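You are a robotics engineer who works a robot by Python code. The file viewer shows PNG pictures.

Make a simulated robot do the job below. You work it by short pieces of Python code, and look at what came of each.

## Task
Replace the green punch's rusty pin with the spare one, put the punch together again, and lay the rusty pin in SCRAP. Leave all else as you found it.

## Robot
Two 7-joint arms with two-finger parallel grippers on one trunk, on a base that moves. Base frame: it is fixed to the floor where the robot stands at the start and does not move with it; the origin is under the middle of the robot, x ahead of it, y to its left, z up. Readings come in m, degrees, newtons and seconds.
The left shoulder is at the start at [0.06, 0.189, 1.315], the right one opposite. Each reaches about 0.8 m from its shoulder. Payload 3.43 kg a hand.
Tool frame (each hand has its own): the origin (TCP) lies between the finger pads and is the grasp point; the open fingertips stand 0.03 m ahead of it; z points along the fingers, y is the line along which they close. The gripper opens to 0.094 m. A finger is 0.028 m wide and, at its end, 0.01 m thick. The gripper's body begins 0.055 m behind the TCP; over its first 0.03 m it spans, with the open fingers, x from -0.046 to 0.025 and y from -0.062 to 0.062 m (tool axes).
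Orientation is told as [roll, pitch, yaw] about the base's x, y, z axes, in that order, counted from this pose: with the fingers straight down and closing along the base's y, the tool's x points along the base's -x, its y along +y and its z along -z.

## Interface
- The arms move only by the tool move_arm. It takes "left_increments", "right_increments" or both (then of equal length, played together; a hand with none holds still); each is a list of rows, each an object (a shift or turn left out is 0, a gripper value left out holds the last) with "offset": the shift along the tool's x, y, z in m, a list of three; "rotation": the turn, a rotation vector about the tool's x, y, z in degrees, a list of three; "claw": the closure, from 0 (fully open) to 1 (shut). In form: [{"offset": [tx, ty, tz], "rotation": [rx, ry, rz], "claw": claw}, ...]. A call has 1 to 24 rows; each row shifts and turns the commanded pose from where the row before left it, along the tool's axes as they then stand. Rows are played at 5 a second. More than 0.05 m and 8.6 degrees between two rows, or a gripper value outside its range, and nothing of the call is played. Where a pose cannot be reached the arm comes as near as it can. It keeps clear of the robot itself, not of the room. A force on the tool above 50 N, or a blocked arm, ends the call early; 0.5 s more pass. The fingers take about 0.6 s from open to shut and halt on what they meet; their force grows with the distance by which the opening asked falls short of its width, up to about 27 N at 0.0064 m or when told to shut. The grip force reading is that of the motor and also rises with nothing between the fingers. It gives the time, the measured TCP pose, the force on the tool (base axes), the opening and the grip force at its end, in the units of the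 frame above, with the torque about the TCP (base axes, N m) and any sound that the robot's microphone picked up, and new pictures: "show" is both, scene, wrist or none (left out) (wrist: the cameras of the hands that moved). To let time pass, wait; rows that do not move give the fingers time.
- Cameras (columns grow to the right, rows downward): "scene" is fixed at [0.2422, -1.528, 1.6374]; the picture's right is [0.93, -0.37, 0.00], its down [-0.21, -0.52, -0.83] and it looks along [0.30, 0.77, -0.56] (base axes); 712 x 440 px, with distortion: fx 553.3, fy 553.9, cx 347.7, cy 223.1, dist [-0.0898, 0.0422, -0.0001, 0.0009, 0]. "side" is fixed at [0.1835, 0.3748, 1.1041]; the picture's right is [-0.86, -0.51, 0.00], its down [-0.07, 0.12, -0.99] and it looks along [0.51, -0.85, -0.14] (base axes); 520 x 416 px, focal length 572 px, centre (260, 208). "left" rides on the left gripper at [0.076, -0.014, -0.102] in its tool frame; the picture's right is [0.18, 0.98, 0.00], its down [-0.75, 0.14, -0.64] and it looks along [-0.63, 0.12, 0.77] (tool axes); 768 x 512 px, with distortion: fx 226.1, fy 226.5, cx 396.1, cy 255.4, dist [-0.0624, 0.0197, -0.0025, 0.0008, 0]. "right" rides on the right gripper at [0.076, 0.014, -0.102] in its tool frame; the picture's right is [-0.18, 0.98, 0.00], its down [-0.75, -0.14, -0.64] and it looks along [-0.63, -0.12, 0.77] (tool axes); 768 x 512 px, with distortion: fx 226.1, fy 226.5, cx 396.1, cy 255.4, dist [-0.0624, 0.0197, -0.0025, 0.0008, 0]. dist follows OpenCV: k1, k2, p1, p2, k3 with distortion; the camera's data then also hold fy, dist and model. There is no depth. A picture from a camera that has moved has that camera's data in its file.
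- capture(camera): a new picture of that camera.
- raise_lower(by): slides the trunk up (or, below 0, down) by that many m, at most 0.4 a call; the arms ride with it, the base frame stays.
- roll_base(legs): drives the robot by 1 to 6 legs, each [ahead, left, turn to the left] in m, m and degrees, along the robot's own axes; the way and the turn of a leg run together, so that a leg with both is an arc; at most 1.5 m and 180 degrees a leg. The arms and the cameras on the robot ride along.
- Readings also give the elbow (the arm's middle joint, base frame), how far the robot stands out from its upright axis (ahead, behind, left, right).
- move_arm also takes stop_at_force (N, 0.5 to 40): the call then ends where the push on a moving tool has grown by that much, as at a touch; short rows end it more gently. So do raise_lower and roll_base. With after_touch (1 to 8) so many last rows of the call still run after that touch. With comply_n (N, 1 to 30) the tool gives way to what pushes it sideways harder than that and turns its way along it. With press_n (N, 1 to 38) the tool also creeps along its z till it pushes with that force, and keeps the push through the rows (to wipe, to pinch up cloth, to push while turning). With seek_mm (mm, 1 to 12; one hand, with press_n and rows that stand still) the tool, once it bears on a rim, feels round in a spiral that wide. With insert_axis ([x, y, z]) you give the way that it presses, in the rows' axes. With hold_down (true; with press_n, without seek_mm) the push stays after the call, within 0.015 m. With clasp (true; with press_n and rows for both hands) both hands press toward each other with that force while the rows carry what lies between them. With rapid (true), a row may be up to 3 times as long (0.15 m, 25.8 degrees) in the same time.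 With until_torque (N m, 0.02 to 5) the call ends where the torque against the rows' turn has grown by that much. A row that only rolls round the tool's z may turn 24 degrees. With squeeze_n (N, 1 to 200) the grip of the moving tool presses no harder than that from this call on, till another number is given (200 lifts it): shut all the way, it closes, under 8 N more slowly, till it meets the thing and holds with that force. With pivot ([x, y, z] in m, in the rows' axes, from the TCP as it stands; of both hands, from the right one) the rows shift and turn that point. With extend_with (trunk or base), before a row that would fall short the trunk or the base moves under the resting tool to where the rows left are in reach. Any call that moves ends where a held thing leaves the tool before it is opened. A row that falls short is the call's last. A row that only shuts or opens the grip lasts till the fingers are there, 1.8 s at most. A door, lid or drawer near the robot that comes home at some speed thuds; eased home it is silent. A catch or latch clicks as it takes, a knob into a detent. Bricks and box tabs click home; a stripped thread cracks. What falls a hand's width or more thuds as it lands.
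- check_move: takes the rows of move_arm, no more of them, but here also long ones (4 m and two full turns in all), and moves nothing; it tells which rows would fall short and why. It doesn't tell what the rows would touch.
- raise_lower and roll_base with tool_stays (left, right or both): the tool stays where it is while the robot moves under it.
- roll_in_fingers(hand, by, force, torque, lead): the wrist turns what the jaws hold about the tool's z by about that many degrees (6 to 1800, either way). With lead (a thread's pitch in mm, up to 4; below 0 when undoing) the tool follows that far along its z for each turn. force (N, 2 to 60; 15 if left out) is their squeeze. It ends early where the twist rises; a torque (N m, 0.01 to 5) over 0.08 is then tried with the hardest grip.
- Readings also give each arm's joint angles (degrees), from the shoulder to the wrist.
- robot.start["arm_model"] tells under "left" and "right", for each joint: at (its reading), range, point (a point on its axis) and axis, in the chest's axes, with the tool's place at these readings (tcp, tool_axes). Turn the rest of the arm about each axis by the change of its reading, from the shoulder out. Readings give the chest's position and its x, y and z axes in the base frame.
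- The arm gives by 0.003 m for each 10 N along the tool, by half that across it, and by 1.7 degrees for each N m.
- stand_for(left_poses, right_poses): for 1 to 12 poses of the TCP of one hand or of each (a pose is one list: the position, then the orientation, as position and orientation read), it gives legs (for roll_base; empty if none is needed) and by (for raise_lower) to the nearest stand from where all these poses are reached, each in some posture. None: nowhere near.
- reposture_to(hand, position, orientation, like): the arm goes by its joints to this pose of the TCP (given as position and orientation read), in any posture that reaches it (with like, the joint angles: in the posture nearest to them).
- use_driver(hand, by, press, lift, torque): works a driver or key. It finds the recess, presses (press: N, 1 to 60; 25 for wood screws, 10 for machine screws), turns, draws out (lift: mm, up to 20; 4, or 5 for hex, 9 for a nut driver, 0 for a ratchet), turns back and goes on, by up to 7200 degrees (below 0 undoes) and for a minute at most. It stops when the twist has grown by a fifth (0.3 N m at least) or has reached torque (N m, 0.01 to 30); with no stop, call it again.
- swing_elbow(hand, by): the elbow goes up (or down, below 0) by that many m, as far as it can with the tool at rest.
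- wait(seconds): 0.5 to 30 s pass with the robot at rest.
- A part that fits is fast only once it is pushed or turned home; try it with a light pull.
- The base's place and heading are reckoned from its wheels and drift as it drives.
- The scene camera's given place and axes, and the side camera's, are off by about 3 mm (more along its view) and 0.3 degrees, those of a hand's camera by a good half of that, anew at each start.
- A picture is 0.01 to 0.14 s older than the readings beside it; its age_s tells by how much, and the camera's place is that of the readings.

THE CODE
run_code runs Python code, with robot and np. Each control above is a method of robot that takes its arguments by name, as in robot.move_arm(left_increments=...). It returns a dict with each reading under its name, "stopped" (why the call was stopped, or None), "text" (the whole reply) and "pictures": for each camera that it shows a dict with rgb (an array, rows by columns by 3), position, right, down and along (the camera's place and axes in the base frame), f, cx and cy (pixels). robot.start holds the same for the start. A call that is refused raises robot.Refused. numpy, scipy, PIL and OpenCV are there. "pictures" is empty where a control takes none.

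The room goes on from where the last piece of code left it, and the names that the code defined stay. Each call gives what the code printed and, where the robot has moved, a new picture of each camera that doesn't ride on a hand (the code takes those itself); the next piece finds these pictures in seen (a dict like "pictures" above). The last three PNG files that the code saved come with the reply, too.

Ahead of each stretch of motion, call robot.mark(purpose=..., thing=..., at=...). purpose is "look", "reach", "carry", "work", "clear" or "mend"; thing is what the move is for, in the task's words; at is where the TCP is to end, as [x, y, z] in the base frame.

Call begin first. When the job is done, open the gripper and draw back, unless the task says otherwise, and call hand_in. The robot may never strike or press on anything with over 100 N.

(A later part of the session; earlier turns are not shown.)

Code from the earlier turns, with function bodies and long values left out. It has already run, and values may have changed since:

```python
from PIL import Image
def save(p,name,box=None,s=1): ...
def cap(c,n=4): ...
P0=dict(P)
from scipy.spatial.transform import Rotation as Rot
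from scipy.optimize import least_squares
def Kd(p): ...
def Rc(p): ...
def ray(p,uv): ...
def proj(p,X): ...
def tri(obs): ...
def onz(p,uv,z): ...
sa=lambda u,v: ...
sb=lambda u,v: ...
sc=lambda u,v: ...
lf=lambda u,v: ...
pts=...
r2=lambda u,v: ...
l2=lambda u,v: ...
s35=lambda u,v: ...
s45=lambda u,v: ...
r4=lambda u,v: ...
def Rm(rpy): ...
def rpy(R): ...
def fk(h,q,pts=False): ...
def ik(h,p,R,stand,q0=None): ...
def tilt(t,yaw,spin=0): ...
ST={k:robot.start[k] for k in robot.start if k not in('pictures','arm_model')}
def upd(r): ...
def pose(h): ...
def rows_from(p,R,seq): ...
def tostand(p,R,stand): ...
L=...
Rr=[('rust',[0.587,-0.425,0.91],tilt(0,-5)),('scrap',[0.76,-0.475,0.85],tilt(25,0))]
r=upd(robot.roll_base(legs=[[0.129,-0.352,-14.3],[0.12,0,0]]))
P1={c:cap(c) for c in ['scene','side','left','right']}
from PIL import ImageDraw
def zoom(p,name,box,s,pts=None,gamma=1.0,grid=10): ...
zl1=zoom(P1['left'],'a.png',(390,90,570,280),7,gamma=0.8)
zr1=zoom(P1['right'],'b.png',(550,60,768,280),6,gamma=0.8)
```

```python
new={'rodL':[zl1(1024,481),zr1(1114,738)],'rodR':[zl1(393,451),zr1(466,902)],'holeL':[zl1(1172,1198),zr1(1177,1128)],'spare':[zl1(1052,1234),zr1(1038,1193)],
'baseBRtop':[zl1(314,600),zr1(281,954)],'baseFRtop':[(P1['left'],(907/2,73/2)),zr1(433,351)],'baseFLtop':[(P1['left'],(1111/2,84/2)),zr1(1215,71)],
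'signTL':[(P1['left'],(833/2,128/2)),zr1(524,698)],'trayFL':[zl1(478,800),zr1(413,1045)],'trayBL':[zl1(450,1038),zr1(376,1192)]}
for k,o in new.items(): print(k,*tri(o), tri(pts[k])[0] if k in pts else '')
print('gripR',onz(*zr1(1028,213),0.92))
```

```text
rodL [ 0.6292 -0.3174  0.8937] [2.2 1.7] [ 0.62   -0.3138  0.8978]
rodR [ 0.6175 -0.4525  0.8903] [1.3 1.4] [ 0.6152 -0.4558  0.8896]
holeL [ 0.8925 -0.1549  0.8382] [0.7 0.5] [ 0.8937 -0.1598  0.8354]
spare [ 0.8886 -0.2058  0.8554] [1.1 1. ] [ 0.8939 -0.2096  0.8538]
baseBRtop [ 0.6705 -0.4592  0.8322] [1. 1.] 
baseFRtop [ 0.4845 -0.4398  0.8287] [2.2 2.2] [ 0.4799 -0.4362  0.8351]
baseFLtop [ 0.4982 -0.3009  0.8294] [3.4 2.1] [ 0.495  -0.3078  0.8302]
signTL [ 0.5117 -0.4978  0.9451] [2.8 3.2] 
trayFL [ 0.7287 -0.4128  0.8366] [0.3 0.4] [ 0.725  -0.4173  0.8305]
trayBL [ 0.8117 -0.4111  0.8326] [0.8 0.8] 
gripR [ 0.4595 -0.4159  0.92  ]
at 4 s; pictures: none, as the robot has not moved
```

```python
from scipy.interpolate import BSpline
def claw_for(w): return float(np.clip(1-w/0.094,0,1))
def curve(h,via,p1,R1,claw=None,n=None,step=0.035,rstep=8.0,rspan=(0,1),cspan=(0,1),start=None):
    p0,Rs=start or pose(h)
    C=np.array([p0]+[np.array(v,float) for v in via]+[np.array(p1,float)]); k=min(2,len(C)-1)
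    kn=np.r_[[0]*k,np.linspace(0,1,len(C)-k+1),[1]*k]; D=BSpline(kn,C,k)(np.linspace(0,1,400))
    s=np.r_[0,np.cumsum(np.linalg.norm(np.diff(D,axis=0),axis=1))]; Ltot=s[-1]; s=s/max(Ltot,1e-9)
    rv=Rot.from_matrix(Rs.T@R1).as_rotvec(); ang=np.degrees(np.linalg.norm(rv))
    if n is None: n=max(2,int(np.ceil(max(Ltot/step,ang/rstep/(rspan[1]-rspan[0]))))+2)
    w=np.minimum(1,np.minimum(np.arange(1,n+1),np.arange(n,0,-1))/3.); u=np.cumsum(w)/w.sum()
    c0=claw_for(ST[h+'_opening']); seq=[]
    for t in u:
        p=np.array([np.interp(t,s,D[:,i]) for i in range(3)]); tr=np.clip((t-rspan[0])/(rspan[1]-rspan[0]),0,1)
        tc=np.clip((t-cspan[0])/(cspan[1]-cspan[0]),0,1)
        seq.append((p,Rs@Rot.from_rotvec(rv*tr).as_matrix(),None if (claw is None or tc==0) else c0+(claw-c0)*tc))
    return rows_from(p0,Rs,seq)
def rep(r,hs=('left','right')):
    print('t',r['t'],'stopped',r['stopped'],'chest',r.get('chest position'),r.get('robot x, y, heading'))
    for h in hs: print(h,r[h+'_position'],r[h+'_orientation'],'F',r[h+'_contact_force'],'T',r[h+'_wrist_torque'],'open',r[h+'_opening'],'grip',r[h+'_grasp_force'],'q',r[h+'_joint angles'])
    known=set(robot.start.keys())
    for ln in r['text'].split('\n'):
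        if ln.split(':')[0] not in known: print('  >',ln)
def mv(left=None,right=None,**kw):
    a={}
    if left is not None:a['left_increments']=left
    if right is not None:a['right_increments']=right
    r=upd(robot.move_arm(**a,**kw)); rep(r,[h for h,x in(('left',left),('right',right)) if x is not None]); return r
def shot(h,n=4):
    p=cap(h,n); p['hand']=h; p['tp'],p['tR']=pose(h); p['open']=ST[h+'_opening']; return p
for h in ('left','right'):
    P1[h]['hand']=h;P1[h]['tp'],P1[h]['tR']=pose(h)
tgt=[0.466,-0.368,1.0]
rows=curve('left',[[0.475,-0.385,1.09]],tgt,tilt(0,-5,-90),claw=claw_for(0.05))
print(len(rows),robot.check_move(left_increments=rows)['text'])
robot.mark(purpose='reach',thing="green punch's lever",at=tgt)
mv(left=rows)
L2=shot('left'); save(L2,'l.png',s=2)
```

```text
13 every row is in reach
t 7.4 stopped None chest [0.205, -0.3847, 1.313] [0.2051, -0.3834, -14.4]
left [0.4638, -0.3663, 1.002] [-0.2, 0.1, -95.1] F [-0.3, 0.2, -0.2] T [0.0, 0.01, 0.02] open 0.0497 grip 0.1 q [-29.8, 33.4, 33.1, 127.3, -0.1, -13.8, -50.9]
  > left joints allow a turn about the tool's z of: [120.0, -40.0]
at 7 s; pictures: scene, side, l.png
```

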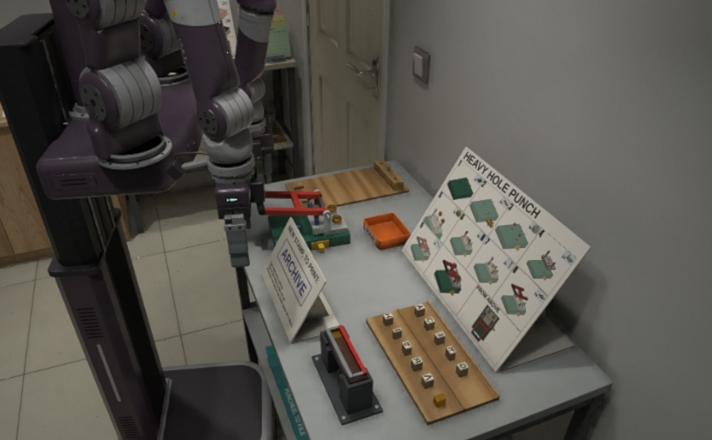

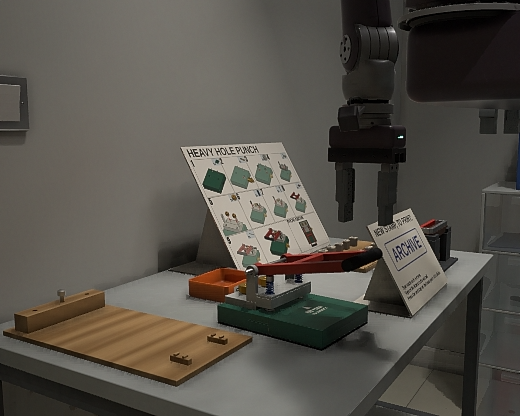

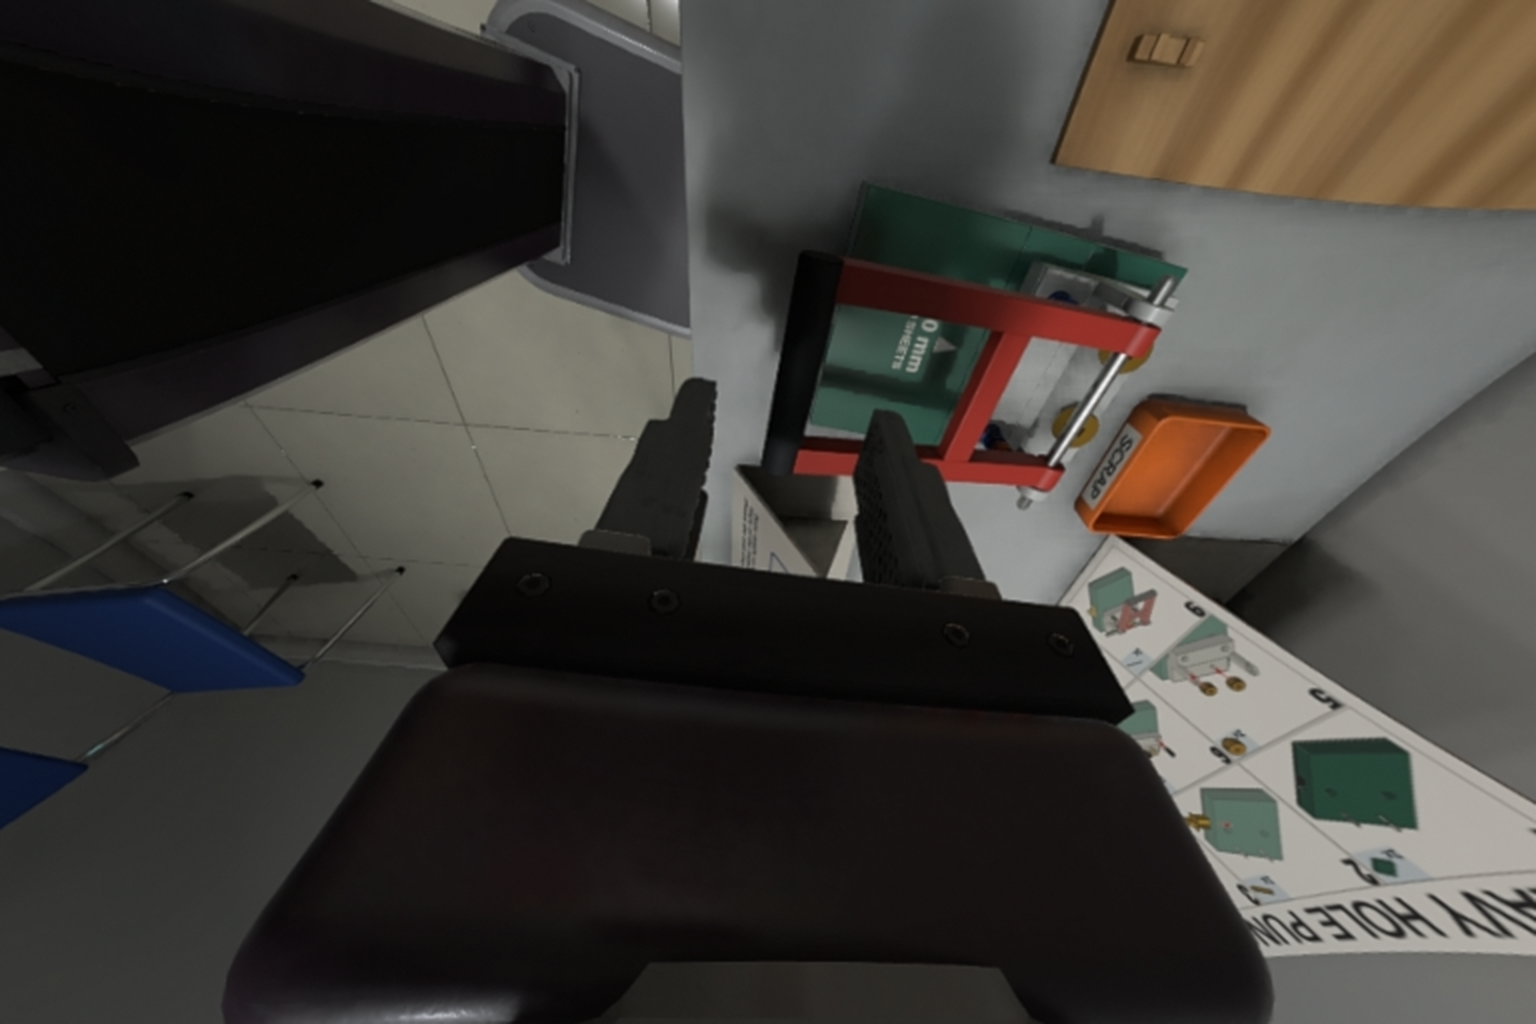

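```python
zl2=zoom(L2,'a.png',(470,70,650,280),7,gamma=0.75)
zl2b=zoom(L2,'b.png',(330,80,500,260),8,gamma=0.55)
S2=cap('side'); zs2=zoom(S2,'c.png',(230,150,420,340),7,gamma=0.7)
```

```text
at 7 s; pictures: a.png, b.png, c.png
```

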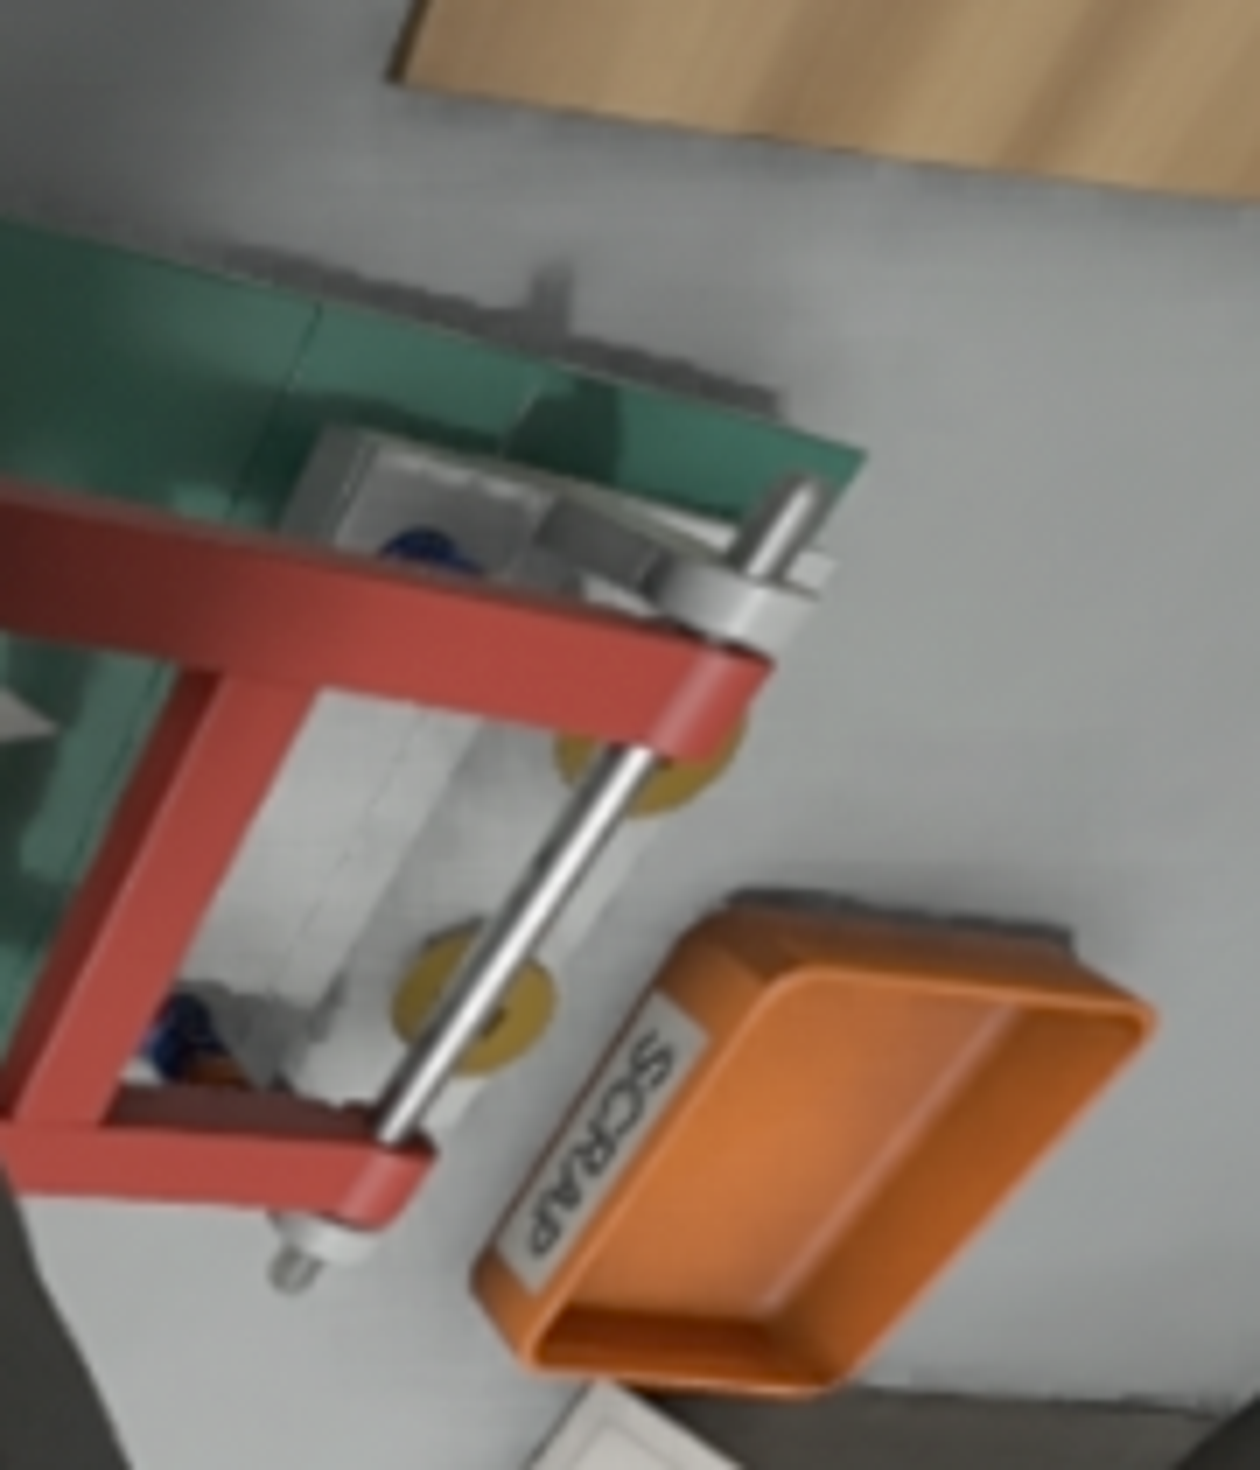

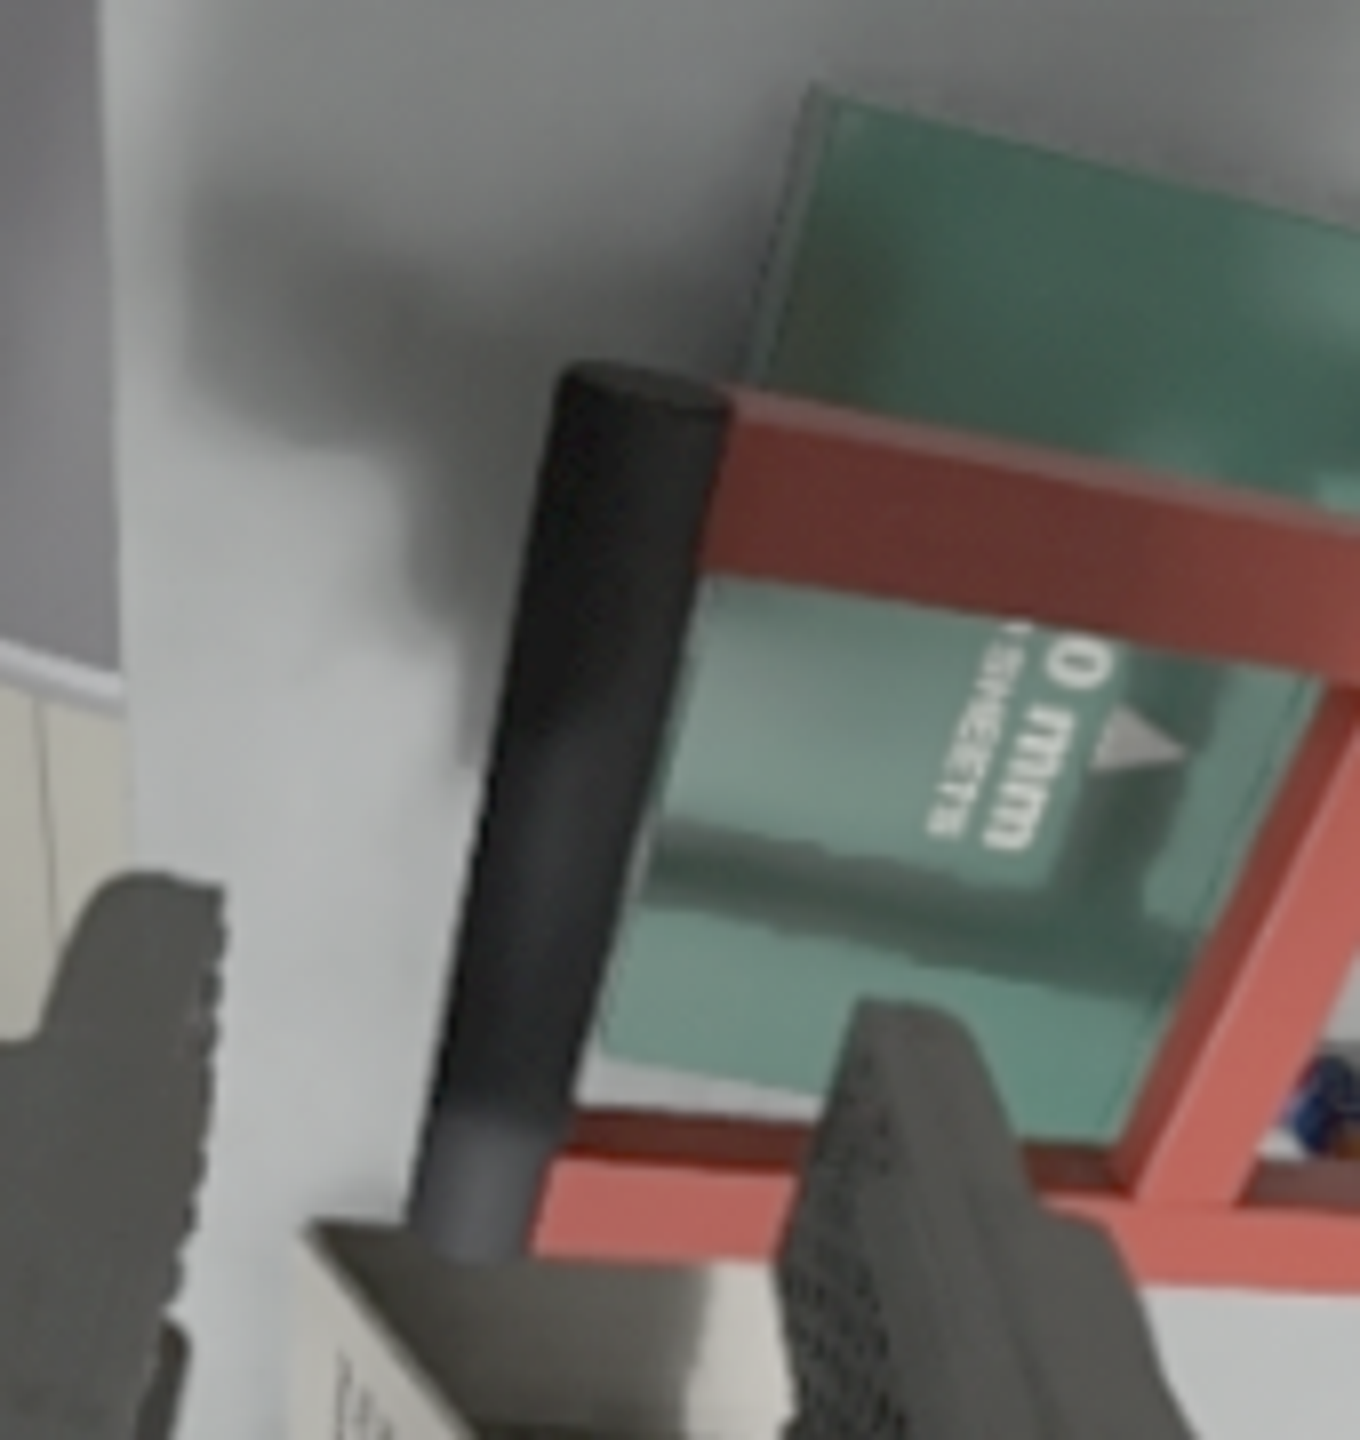

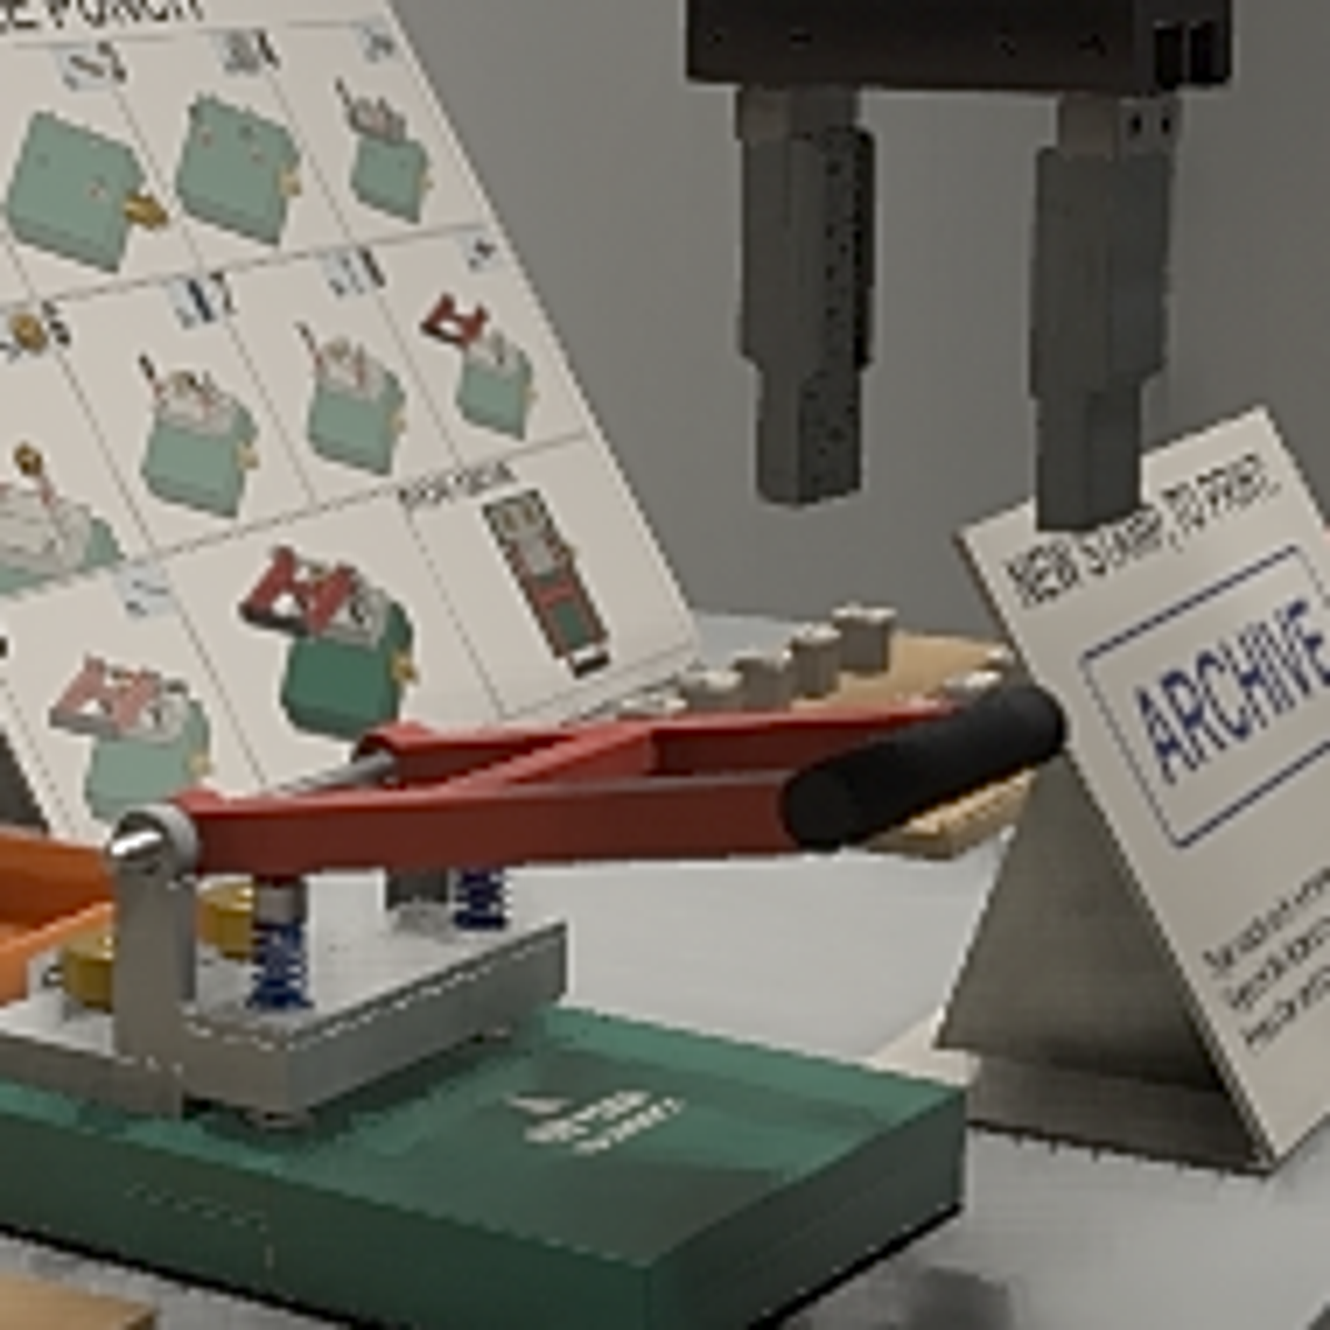

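```python
for c in ('scene','side'): P0[c]['cam']=c;P1[c]['cam']=c
for h in ('left','right'):
    P0[h]['cam']=h;P0[h]['old']=True;P1[h]['cam']=h
L2['cam']='left';S2['cam']='side'
def shot(h,n=4):
    p=cap(h,n); p['cam']=h
    if h in('left','right'): p['tp'],p['tR']=pose(h); p['open']=ST[h+'_opening']
    return p
OBS={}
def add(d):
    for k,o in d.items(): OBS.setdefault(k,[]).extend(o)
add({k:v for k,v in pts.items() if k not in('nutR','trayBR','trayFL','springLbot','springRbot','cradleL')}); add({k:v for k,v in new.items() if k!='signTL'})
add({'rodL':[zl2(812,476)],'rodR':[zl2(284,1292)],'baseBLtop':[zl2(868,455),zl1(829,625)],'baseFLtop':[zl2b(835,93)],'baseFRtop':[zl2b(603,1052)],'boardFR':[zl2(403,84)],
'gripL':[zl2b(648,388)],'gripR':[zr1(1028,213),zl2b(472,1222)],'trayFL':[zl2(790,975)],'trayBL':[zl2(1150,1013)],
'arrow':[zl2b(1188,752),zr1(637,565)],'trayBR':[zl2(835,1385),zl1(120,1050)],'trayFR':[zl2(528,1360),zl1(112,817),zr1(78,1137)],
'xbLB':[zl2(322,688),zl1(1007,172),zr1(1160,580),lf(645,568)],'xbRB':[zl2(104,1125),zl1(654,153),zr1(762,688),lf(948,637)],
'xbLF':[zl2(222,672),zl1(1052,75),zr1(1243,508),lf(676,621)],'xbRF':[zl2b(1138,1198),zl1(682,58),zr1(812,628),lf(990,693)],
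'boardFL':[(P1['left'],(1274/2,233/2))],'baseBRtop':[sc(948,752)],'holeR':[zr1(810,1212)]})
TOOL=[(zl1(562,842),1,1),(zl1(459,1068),-1,1),(zl2b(222,885),1,-1),(zl2b(860,997),1,1),(zl2b(774,1260),-1,1),((P1['left'],(322.5,185)),1,-1)]
P1['left']['open']=0.0939;P1['right']['open']=0.0941
rr4=lambda u,v:(P1['right'],(220+u/4,v/4))
TOOL+=[(rr4(1008,733),1,1),(rr4(1004,888),-1,1),(rr4(398,840),1,-1),(rr4(456,970),-1,-1)]
CAMS=['scene','side','left','right']; CAL=np.zeros(24+3+3)
def cor(p,x=None):
    x=CAL if x is None else x; i=CAMS.index(p['cam'])*6
    R=Rc(p); pos=np.array(p['position'])+R@x[i:i+3]*1e-3; R=R@Rot.from_rotvec(x[i+3:i+6],degrees=True).as_matrix()
    if p.get('old') or i<12:
        Rz=Rot.from_euler('z',x[26],degrees=True).as_matrix(); c=np.array([0.2,-0.38,0]); pos=Rz@(pos-c)+c+np.r_[x[24:26],0]*1e-3; R=Rz@R
    q=dict(p); q.update(position=pos,right=R[:,0],down=R[:,1],along=R[:,2]); return q
def fproj(p,X):
    v=np.array(X)-p['position']; z=v@p['along']; a=v@p['right']/z; b=v@p['down']/z; k1,k2,p1,p2,k3=p.get('dist',np.zeros(5)); r=a*a+b*b; g=1+k1*r+k2*r*r
    return np.array([p['f']*(a*g+2*p1*a*b+p2*(r+2*a*a))+p['cx'],p.get('fy',p['f'])*(b*g+p1*(r+2*b*b)+2*p2*a*b)+p['cy']]).T
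def BA(verbose=True):
    global CAL,PT
    ks=list(OBS); X0=np.concatenate([tri([(cor(p),uv) for p,uv in OBS[k]])[0] for k in ks])*1000
    sig=np.r_[[3,3,5,.3,.3,.3]*2,[1.5,1.5,2,.22,.22,.18]*2,5,5,.4,1,1,.5]
    def f(x,det=False):
        cache={}
        def C(p):
            if id(p) not in cache: cache[id(p)]=cor(p,x)
            return cache[id(p)]
        out=[x[:30]/sig];D={}
        for j,k in enumerate(ks):
            e=[fproj(C(p),x[30+3*j:33+3*j]/1000)-uv for p,uv in OBS[k]]; out+=[a/0.5 for a in e]; D[k]=np.round(np.linalg.norm(e,axis=1),1)
        e=[fproj(C(p),p['tp']+p['tR']@np.array([sx*(0.014+x[27]/1000),sy*(p['open']/2+x[29]/1000),0.03+x[28]/1000]))-uv for (p,uv),sx,sy in TOOL]; out+=[a/0.6 for a in e]; D['tool']=np.round(e,1)
        return D if det else np.concatenate(out)
    s=least_squares(f,np.r_[CAL,X0],loss='soft_l1',f_scale=2); CAL=s.x[:30]; PT={k:s.x[30+3*j:33+3*j]/1000 for j,k in enumerate(ks)}
    if verbose:
        D=f(s.x,True)
        for k in ks: print(k,PT[k],D[k])
        print(D['tool'].T); print(CAL[:24].reshape(4,6).round(2),CAL[24:].round(2))
BA()
```

```text
rodL [ 0.631  -0.3164  0.8883] [0.2 0.7 0.8 0.3 0.5]
rodR [ 0.6181 -0.4532  0.8879] [0.7 0.1 0.4 0.5 0.2]
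baseFLtop [ 0.4981 -0.3016  0.8253] [0.4 0.4 0.7 0.1 0.5 0.7]
baseFRtop [ 0.4846 -0.4403  0.8257] [0.  0.7 0.8 0.3 0.2]
baseBLtop [ 0.6878 -0.3207  0.8254] [0.2 0.9 0.3 0.2]
baseFLbot [ 0.4985 -0.3023  0.7976] [0.6 0.7]
gripL [ 0.4723 -0.3214  0.9164] [1.1 0.7 0.7 0.7]
gripR [ 0.4623 -0.4168  0.9172] [0.8 1.6 0.4 0.6 0.8]
spare [ 0.9006 -0.1986  0.8469] [0.7 0.5 0.6 1. ]
holeL [ 0.9013 -0.1485  0.8294] [0.1 0.1 0.3 0.1]
holeR [ 0.9005 -0.2486  0.8293] [0.1 0.2 0.2]
boardFL [ 0.6001 -0.1137  0.8029] [0.  0.2 0.1]
boardFR [ 0.5998 -0.2824  0.8032] [0.4 0.7 0.1]
baseBRtop [ 0.6724 -0.4595  0.8277] [0.2 0.3 0.1]
trayFL [ 0.7331 -0.4105  0.8277] [0.2 1.2 0.6]
trayBL [ 0.8151 -0.4108  0.827 ] [0.6 0.3 0.3]
arrow [ 0.5692 -0.3788  0.8271] [0.4 0.5]
trayBR [ 0.8157 -0.5152  0.8269] [0.3 0.6]
trayFR [ 0.7374 -0.5183  0.8211] [0.5 1.9 1.1]
xbLB [ 0.5706 -0.3455  0.9031] [0.2 0.1 0.3 0.3]
xbRB [ 0.5643 -0.4121  0.9032] [0.7 0.2 0.4 0.3]
xbLF [ 0.5551 -0.3442  0.9068] [0.3 0.3 0.3 0.8]
xbRF [ 0.5489 -0.4105  0.9068] [0.4 0.4 0.7 0.5]
[[-0.   0.7 -1.  -0.4 -0.7  1.  -0.2 -0.1 -0.   0.2]
 [-1.2 -1.2  1.4  1.3  1.9 -1.1 -0.  -0.3 -0.2  0.4]]
[[ 1.78  0.61  0.09 -0.01  0.12  0.16]
 [-2.22  1.91 -4.26 -0.18 -0.19 -0.04]
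 [-0.11  0.39 -1.27  0.1  -0.04  0.07]
 [-0.64  0.49  2.63 -0.02 -0.08 -0.04]] [ 0.27  7.04  0.06 -0.46 -0.18  1.13]
at 7 s; pictures: none, as the robot has not moved
```

```python
YAW=-5.6
ex=np.array([np.cos(np.radians(YAW)),np.sin(np.radians(YAW)),0]); ey=np.array([-ex[1],ex[0],0]); ez=np.array([0,0,1.])
ROD=(PT['rodL']+PT['rodR'])/2; G=(PT['gripL']+PT['gripR'])/2
print((G-ROD)@ex,(G-ROD)@ey,(G-ROD)@ez)
RL=0.1603
def lev(a,r=None): 
    r=r or RL; return ROD+ey*0.0125+r*(-np.cos(np.radians(a))*ex+np.sin(np.radians(a))*ez)+ez*0.012
Rlev=tilt(0,YAW,-90)
print(robot.check_move(left_increments=rows_from(*pose('left'),[(lev(a),Rlev) for a in np.linspace(10.3,200,20)]))['text'])
tgt=lev(10.3)
robot.mark(purpose='reach',thing="green punch's lever",at=tgt.tolist())
mv(left=curve('left',[],tgt,Rlev,claw=claw_for(0.034),step=0.02)); print(tgt)
L3=shot('left'); zl3=zoom(L3,'l.png',(250,0,768,320),3,gamma=0.7)
```

```text
-0.15802652920310845 0.00027796060665459684 0.02870283758844927
every row is in reach
t 8.9 stopped None chest [0.2051, -0.3847, 1.313] [0.2051, -0.3834, -14.4]
left [0.4684, -0.3588, 0.9274] [0.2, -0.3, -95.6] F [0.5, 0.3, 0.5] T [-0.05, 0.05, -0.01] open 0.0347 grip 0.0 q [-27.2, 47.7, 38.4, 115.4, -0.3, -21.9, -53.7]
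  > left joints allow a turn about the tool's z of: [110.0, -220.0]
[ 0.4688 -0.357   0.9288]
at 9 s; pictures: scene, side, l.png
```

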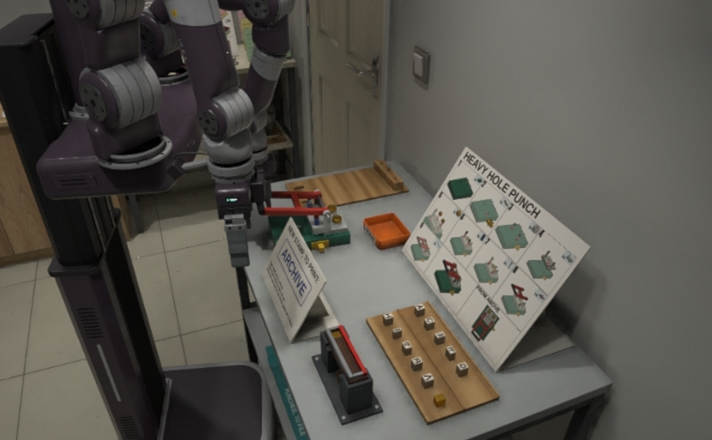

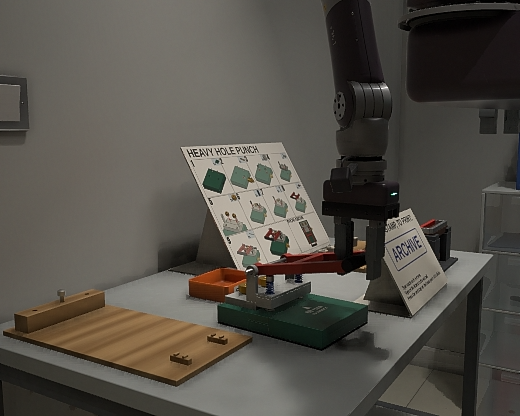

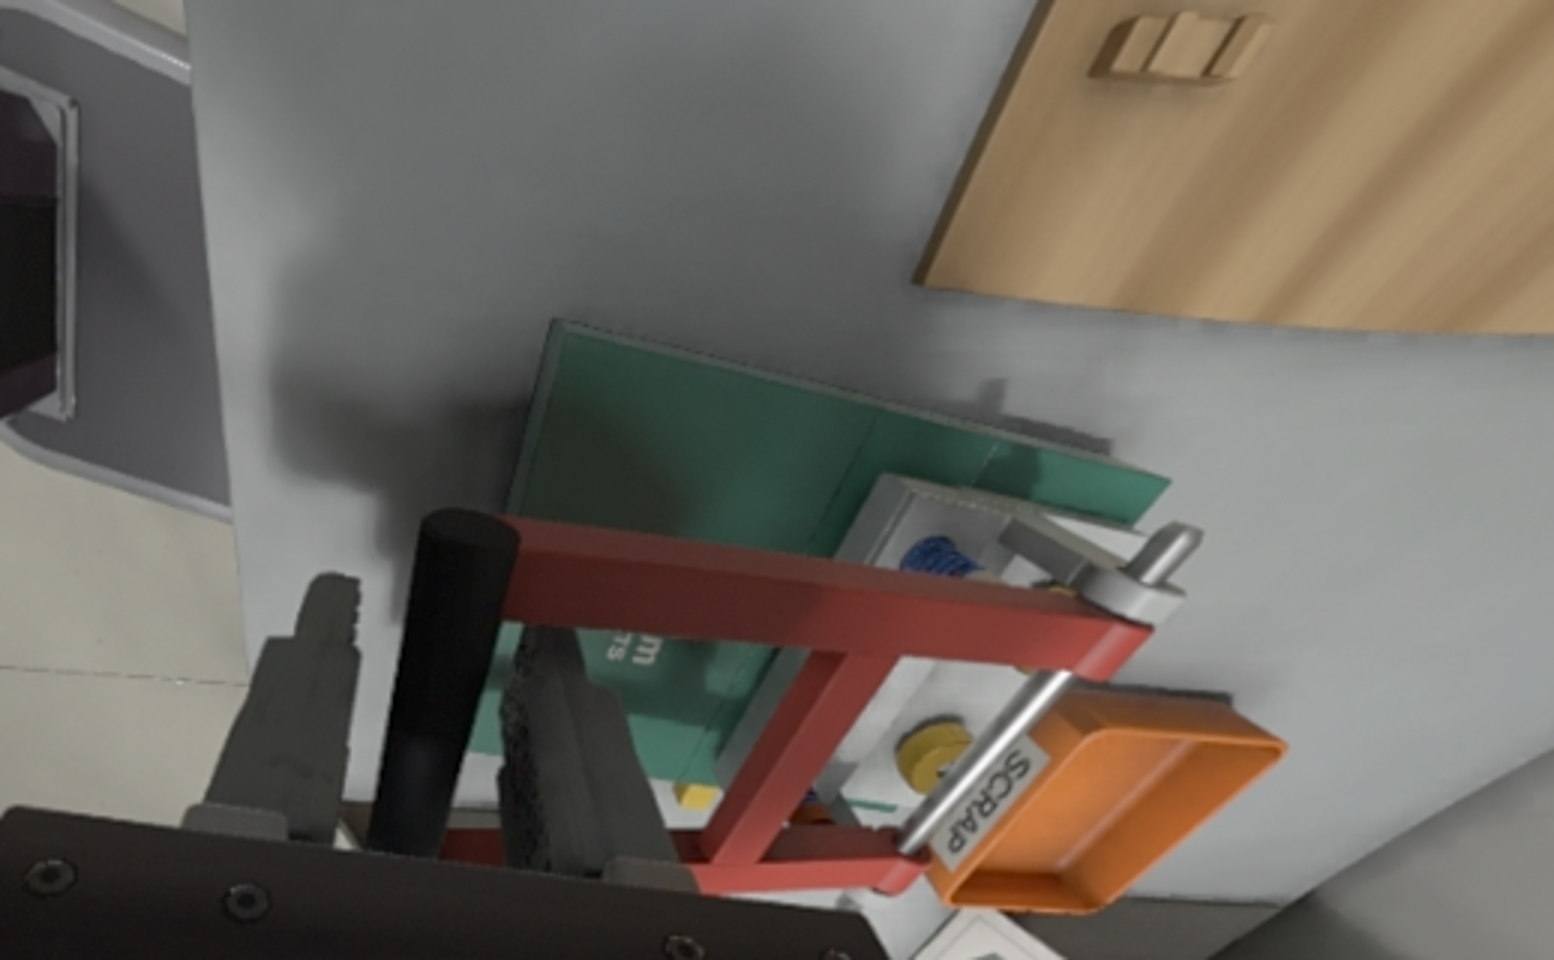

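```python
add({'rodL':[zl3(1194,526)],'baseBLtop':[zl3(1171,481)],'baseFLtop':[zl3(566,333)],'boardFR':[zl3(927,286)],'gripL':[zl3(470,533)],'xbLB':[zl3(898,656)],'xbLF':[zl3(848,652)],'xbRB':[zl3(760,862)],'xbRF':[zl3(712,864)],'trayBL':[zl3(1283,745)]})
BA()
ROD=(PT['rodL']+PT['rodR'])/2; G=(PT['gripL']+PT['gripR'])/2
print(ROD,G,np.linalg.norm(G-ROD),L3['tR'].T@(G-L3['tp']))
# silhouette of the grip at the fingers
q=cor(L3)
for uv in [(398,680),(483,690),(381,790),(456,795)]:
    print(L3['tR'].T@(onz(q,zl3(*uv)[1],G[2])-L3['tp']))
```

```text
rodL [ 0.6307 -0.3162  0.8906] [0.2 0.8 0.8 0.2 1.3 0.4]
rodR [ 0.618  -0.4526  0.8892] [0.7 0.2 0.5 0.4 0.2]
baseFLtop [ 0.4984 -0.3018  0.8279] [0.3 0.4 0.6 0.2 0.2 0.9 0.3]
baseFRtop [ 0.4852 -0.4396  0.8274] [0.3 0.9 0.8 0.4 0.1]
baseBLtop [ 0.6872 -0.3206  0.8284] [0.1 1.2 0.3 0.3 0.4]
baseFLbot [ 0.4992 -0.3028  0.8   ] [0.5 0.6]
gripL [ 0.4723 -0.3215  0.9188] [1.3 1.1 0.7 0.5 0.7]
gripR [ 0.4627 -0.4162  0.9184] [0.5 1.7 0.5 0.8 0.9]
spare [ 0.8991 -0.1992  0.8504] [0.7 0.5 0.6 1. ]
holeL [ 0.8998 -0.1494  0.8331] [0.1 0.1 0.3 0.2]
holeR [ 0.8992 -0.2491  0.8328] [0.1 0.2 0.3]
boardFL [ 0.5999 -0.1145  0.8062] [0.  0.1 0.1]
boardFR [ 0.6    -0.2828  0.8062] [0.5 0.4 0.7 0.8]
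baseBRtop [ 0.6726 -0.4587  0.8292] [0.1 0.2 0.2]
trayFL [ 0.7326 -0.41    0.8298] [0.1 1.3 0.6]
trayBL [ 0.8141 -0.4105  0.8298] [0.5 0.1 0.5 0.2]
arrow [ 0.5692 -0.3785  0.8289] [0.4 0.6]
trayBR [ 0.8144 -0.514   0.8297] [0.4 0.6]
trayFR [ 0.7372 -0.5176  0.8231] [0.5 2.2 1.2]
xbLB [ 0.5702 -0.3454  0.9047] [0.4 0.5 0.6 0.4 0.3]
xbRB [ 0.5645 -0.4117  0.9051] [0.1 0.2 0.6 0.7 0.9]
xbLF [ 0.5552 -0.3438  0.9084] [0.6 0.2 0.3 1.2 0.5]
xbRF [ 0.5491 -0.4101  0.9084] [0.2 0.4 0.7 0.7 0.5]
[[-0.1  0.6 -1.2 -0.4 -0.8  0.6 -0.3 -0.2 -0.1  0.2]
 [-1.3 -1.2  1.5  1.3  2.  -1.  -0.1 -0.4 -0.2  0.5]]
[[ 1.29  0.35  2.03  0.12  0.01  0.16]
 [-2.06  0.55 -4.38 -0.19 -0.2   0.13]
 [-0.56  0.14 -1.01  0.03  0.14  0.18]
 [-1.04  0.45  2.48 -0.07  0.07  0.05]] [ 1.93  2.94  0.1  -0.44 -0.25  1.13]
[ 0.6244 -0.3844  0.8899] [ 0.4675 -0.3688  0.9186] 0.16024121788608392 [-0.01    0.      0.0089]
[ 0.0061 -0.0074  0.0087]
[0.0068 0.0094 0.0088]
[-0.0232 -0.0069  0.0089]
[-0.0217  0.0098  0.0089]
at 9 s; pictures: none, as the robot has not moved
```

```python
mv(left=[{'claw':1.0}],squeeze_n=8)
p0,Rs=pose('left')
A0=10.3
def arc(a): return RL*(-np.cos(np.radians(a))*ex+np.sin(np.radians(a))*ez)
def arcrows(a0,angs,h='left'):
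    p0,Rs=pose(h); return rows_from(p0,Rs,[(p0+arc(a)-arc(a0),Rs) for a in angs])
CEN=p0-arc(A0)
robot.mark(purpose='work',thing="green punch's lever",at=(CEN+arc(30)).tolist())
mv(left=arcrows(A0,np.linspace(A0,30,9)[1:]),stop_at_force=7)
print(CEN+arc(30))
L4=shot('left'); zl4=zoom(L4,'l.png',(250,0,768,320),3,gamma=0.7)
S4=shot('side'); zs4=zoom(S4,'c.png',(200,170,420,360),7,gamma=0.7)
```

```text
t 10.5 stopped None chest [0.2055, -0.3849, 1.313] [0.2051, -0.3834, -14.4]
left [0.4686, -0.357, 0.9287] [0.0, -0.1, -95.7] F [1.9, -0.6, 0.1] T [-0.05, 0.04, 0.01] open 0.0177 grip 7.9 q [-27.3, 47.6, 38.3, 115.5, -0.1, -21.5, -53.8]
  > left_mean force: [0.49, 0.14, -0.15]
  > right_mean force: [-0.07, 0.15, 0.16]
  > left joints allow a turn about the tool's z of: [110.0, -220.0]
t 13.1 stopped None chest [0.2049, -0.3846, 1.313] [0.2051, -0.3834, -14.4]
left [0.4882, -0.3594, 0.979] [0.1, -0.1, -95.7] F [-0.3, 1.3, 0.2] T [-0.02, 0.06, -0.07] open 0.0177 grip 8.1 q [-24.3, 37.5, 34.2, 122.0, -0.2, -14.0, -56.8]
  > left joints allow a turn about the tool's z of: [110.0, -230.0]
[ 0.4874 -0.3588  0.9802]
at 13 s; pictures: scene, side, l.png, c.png
```

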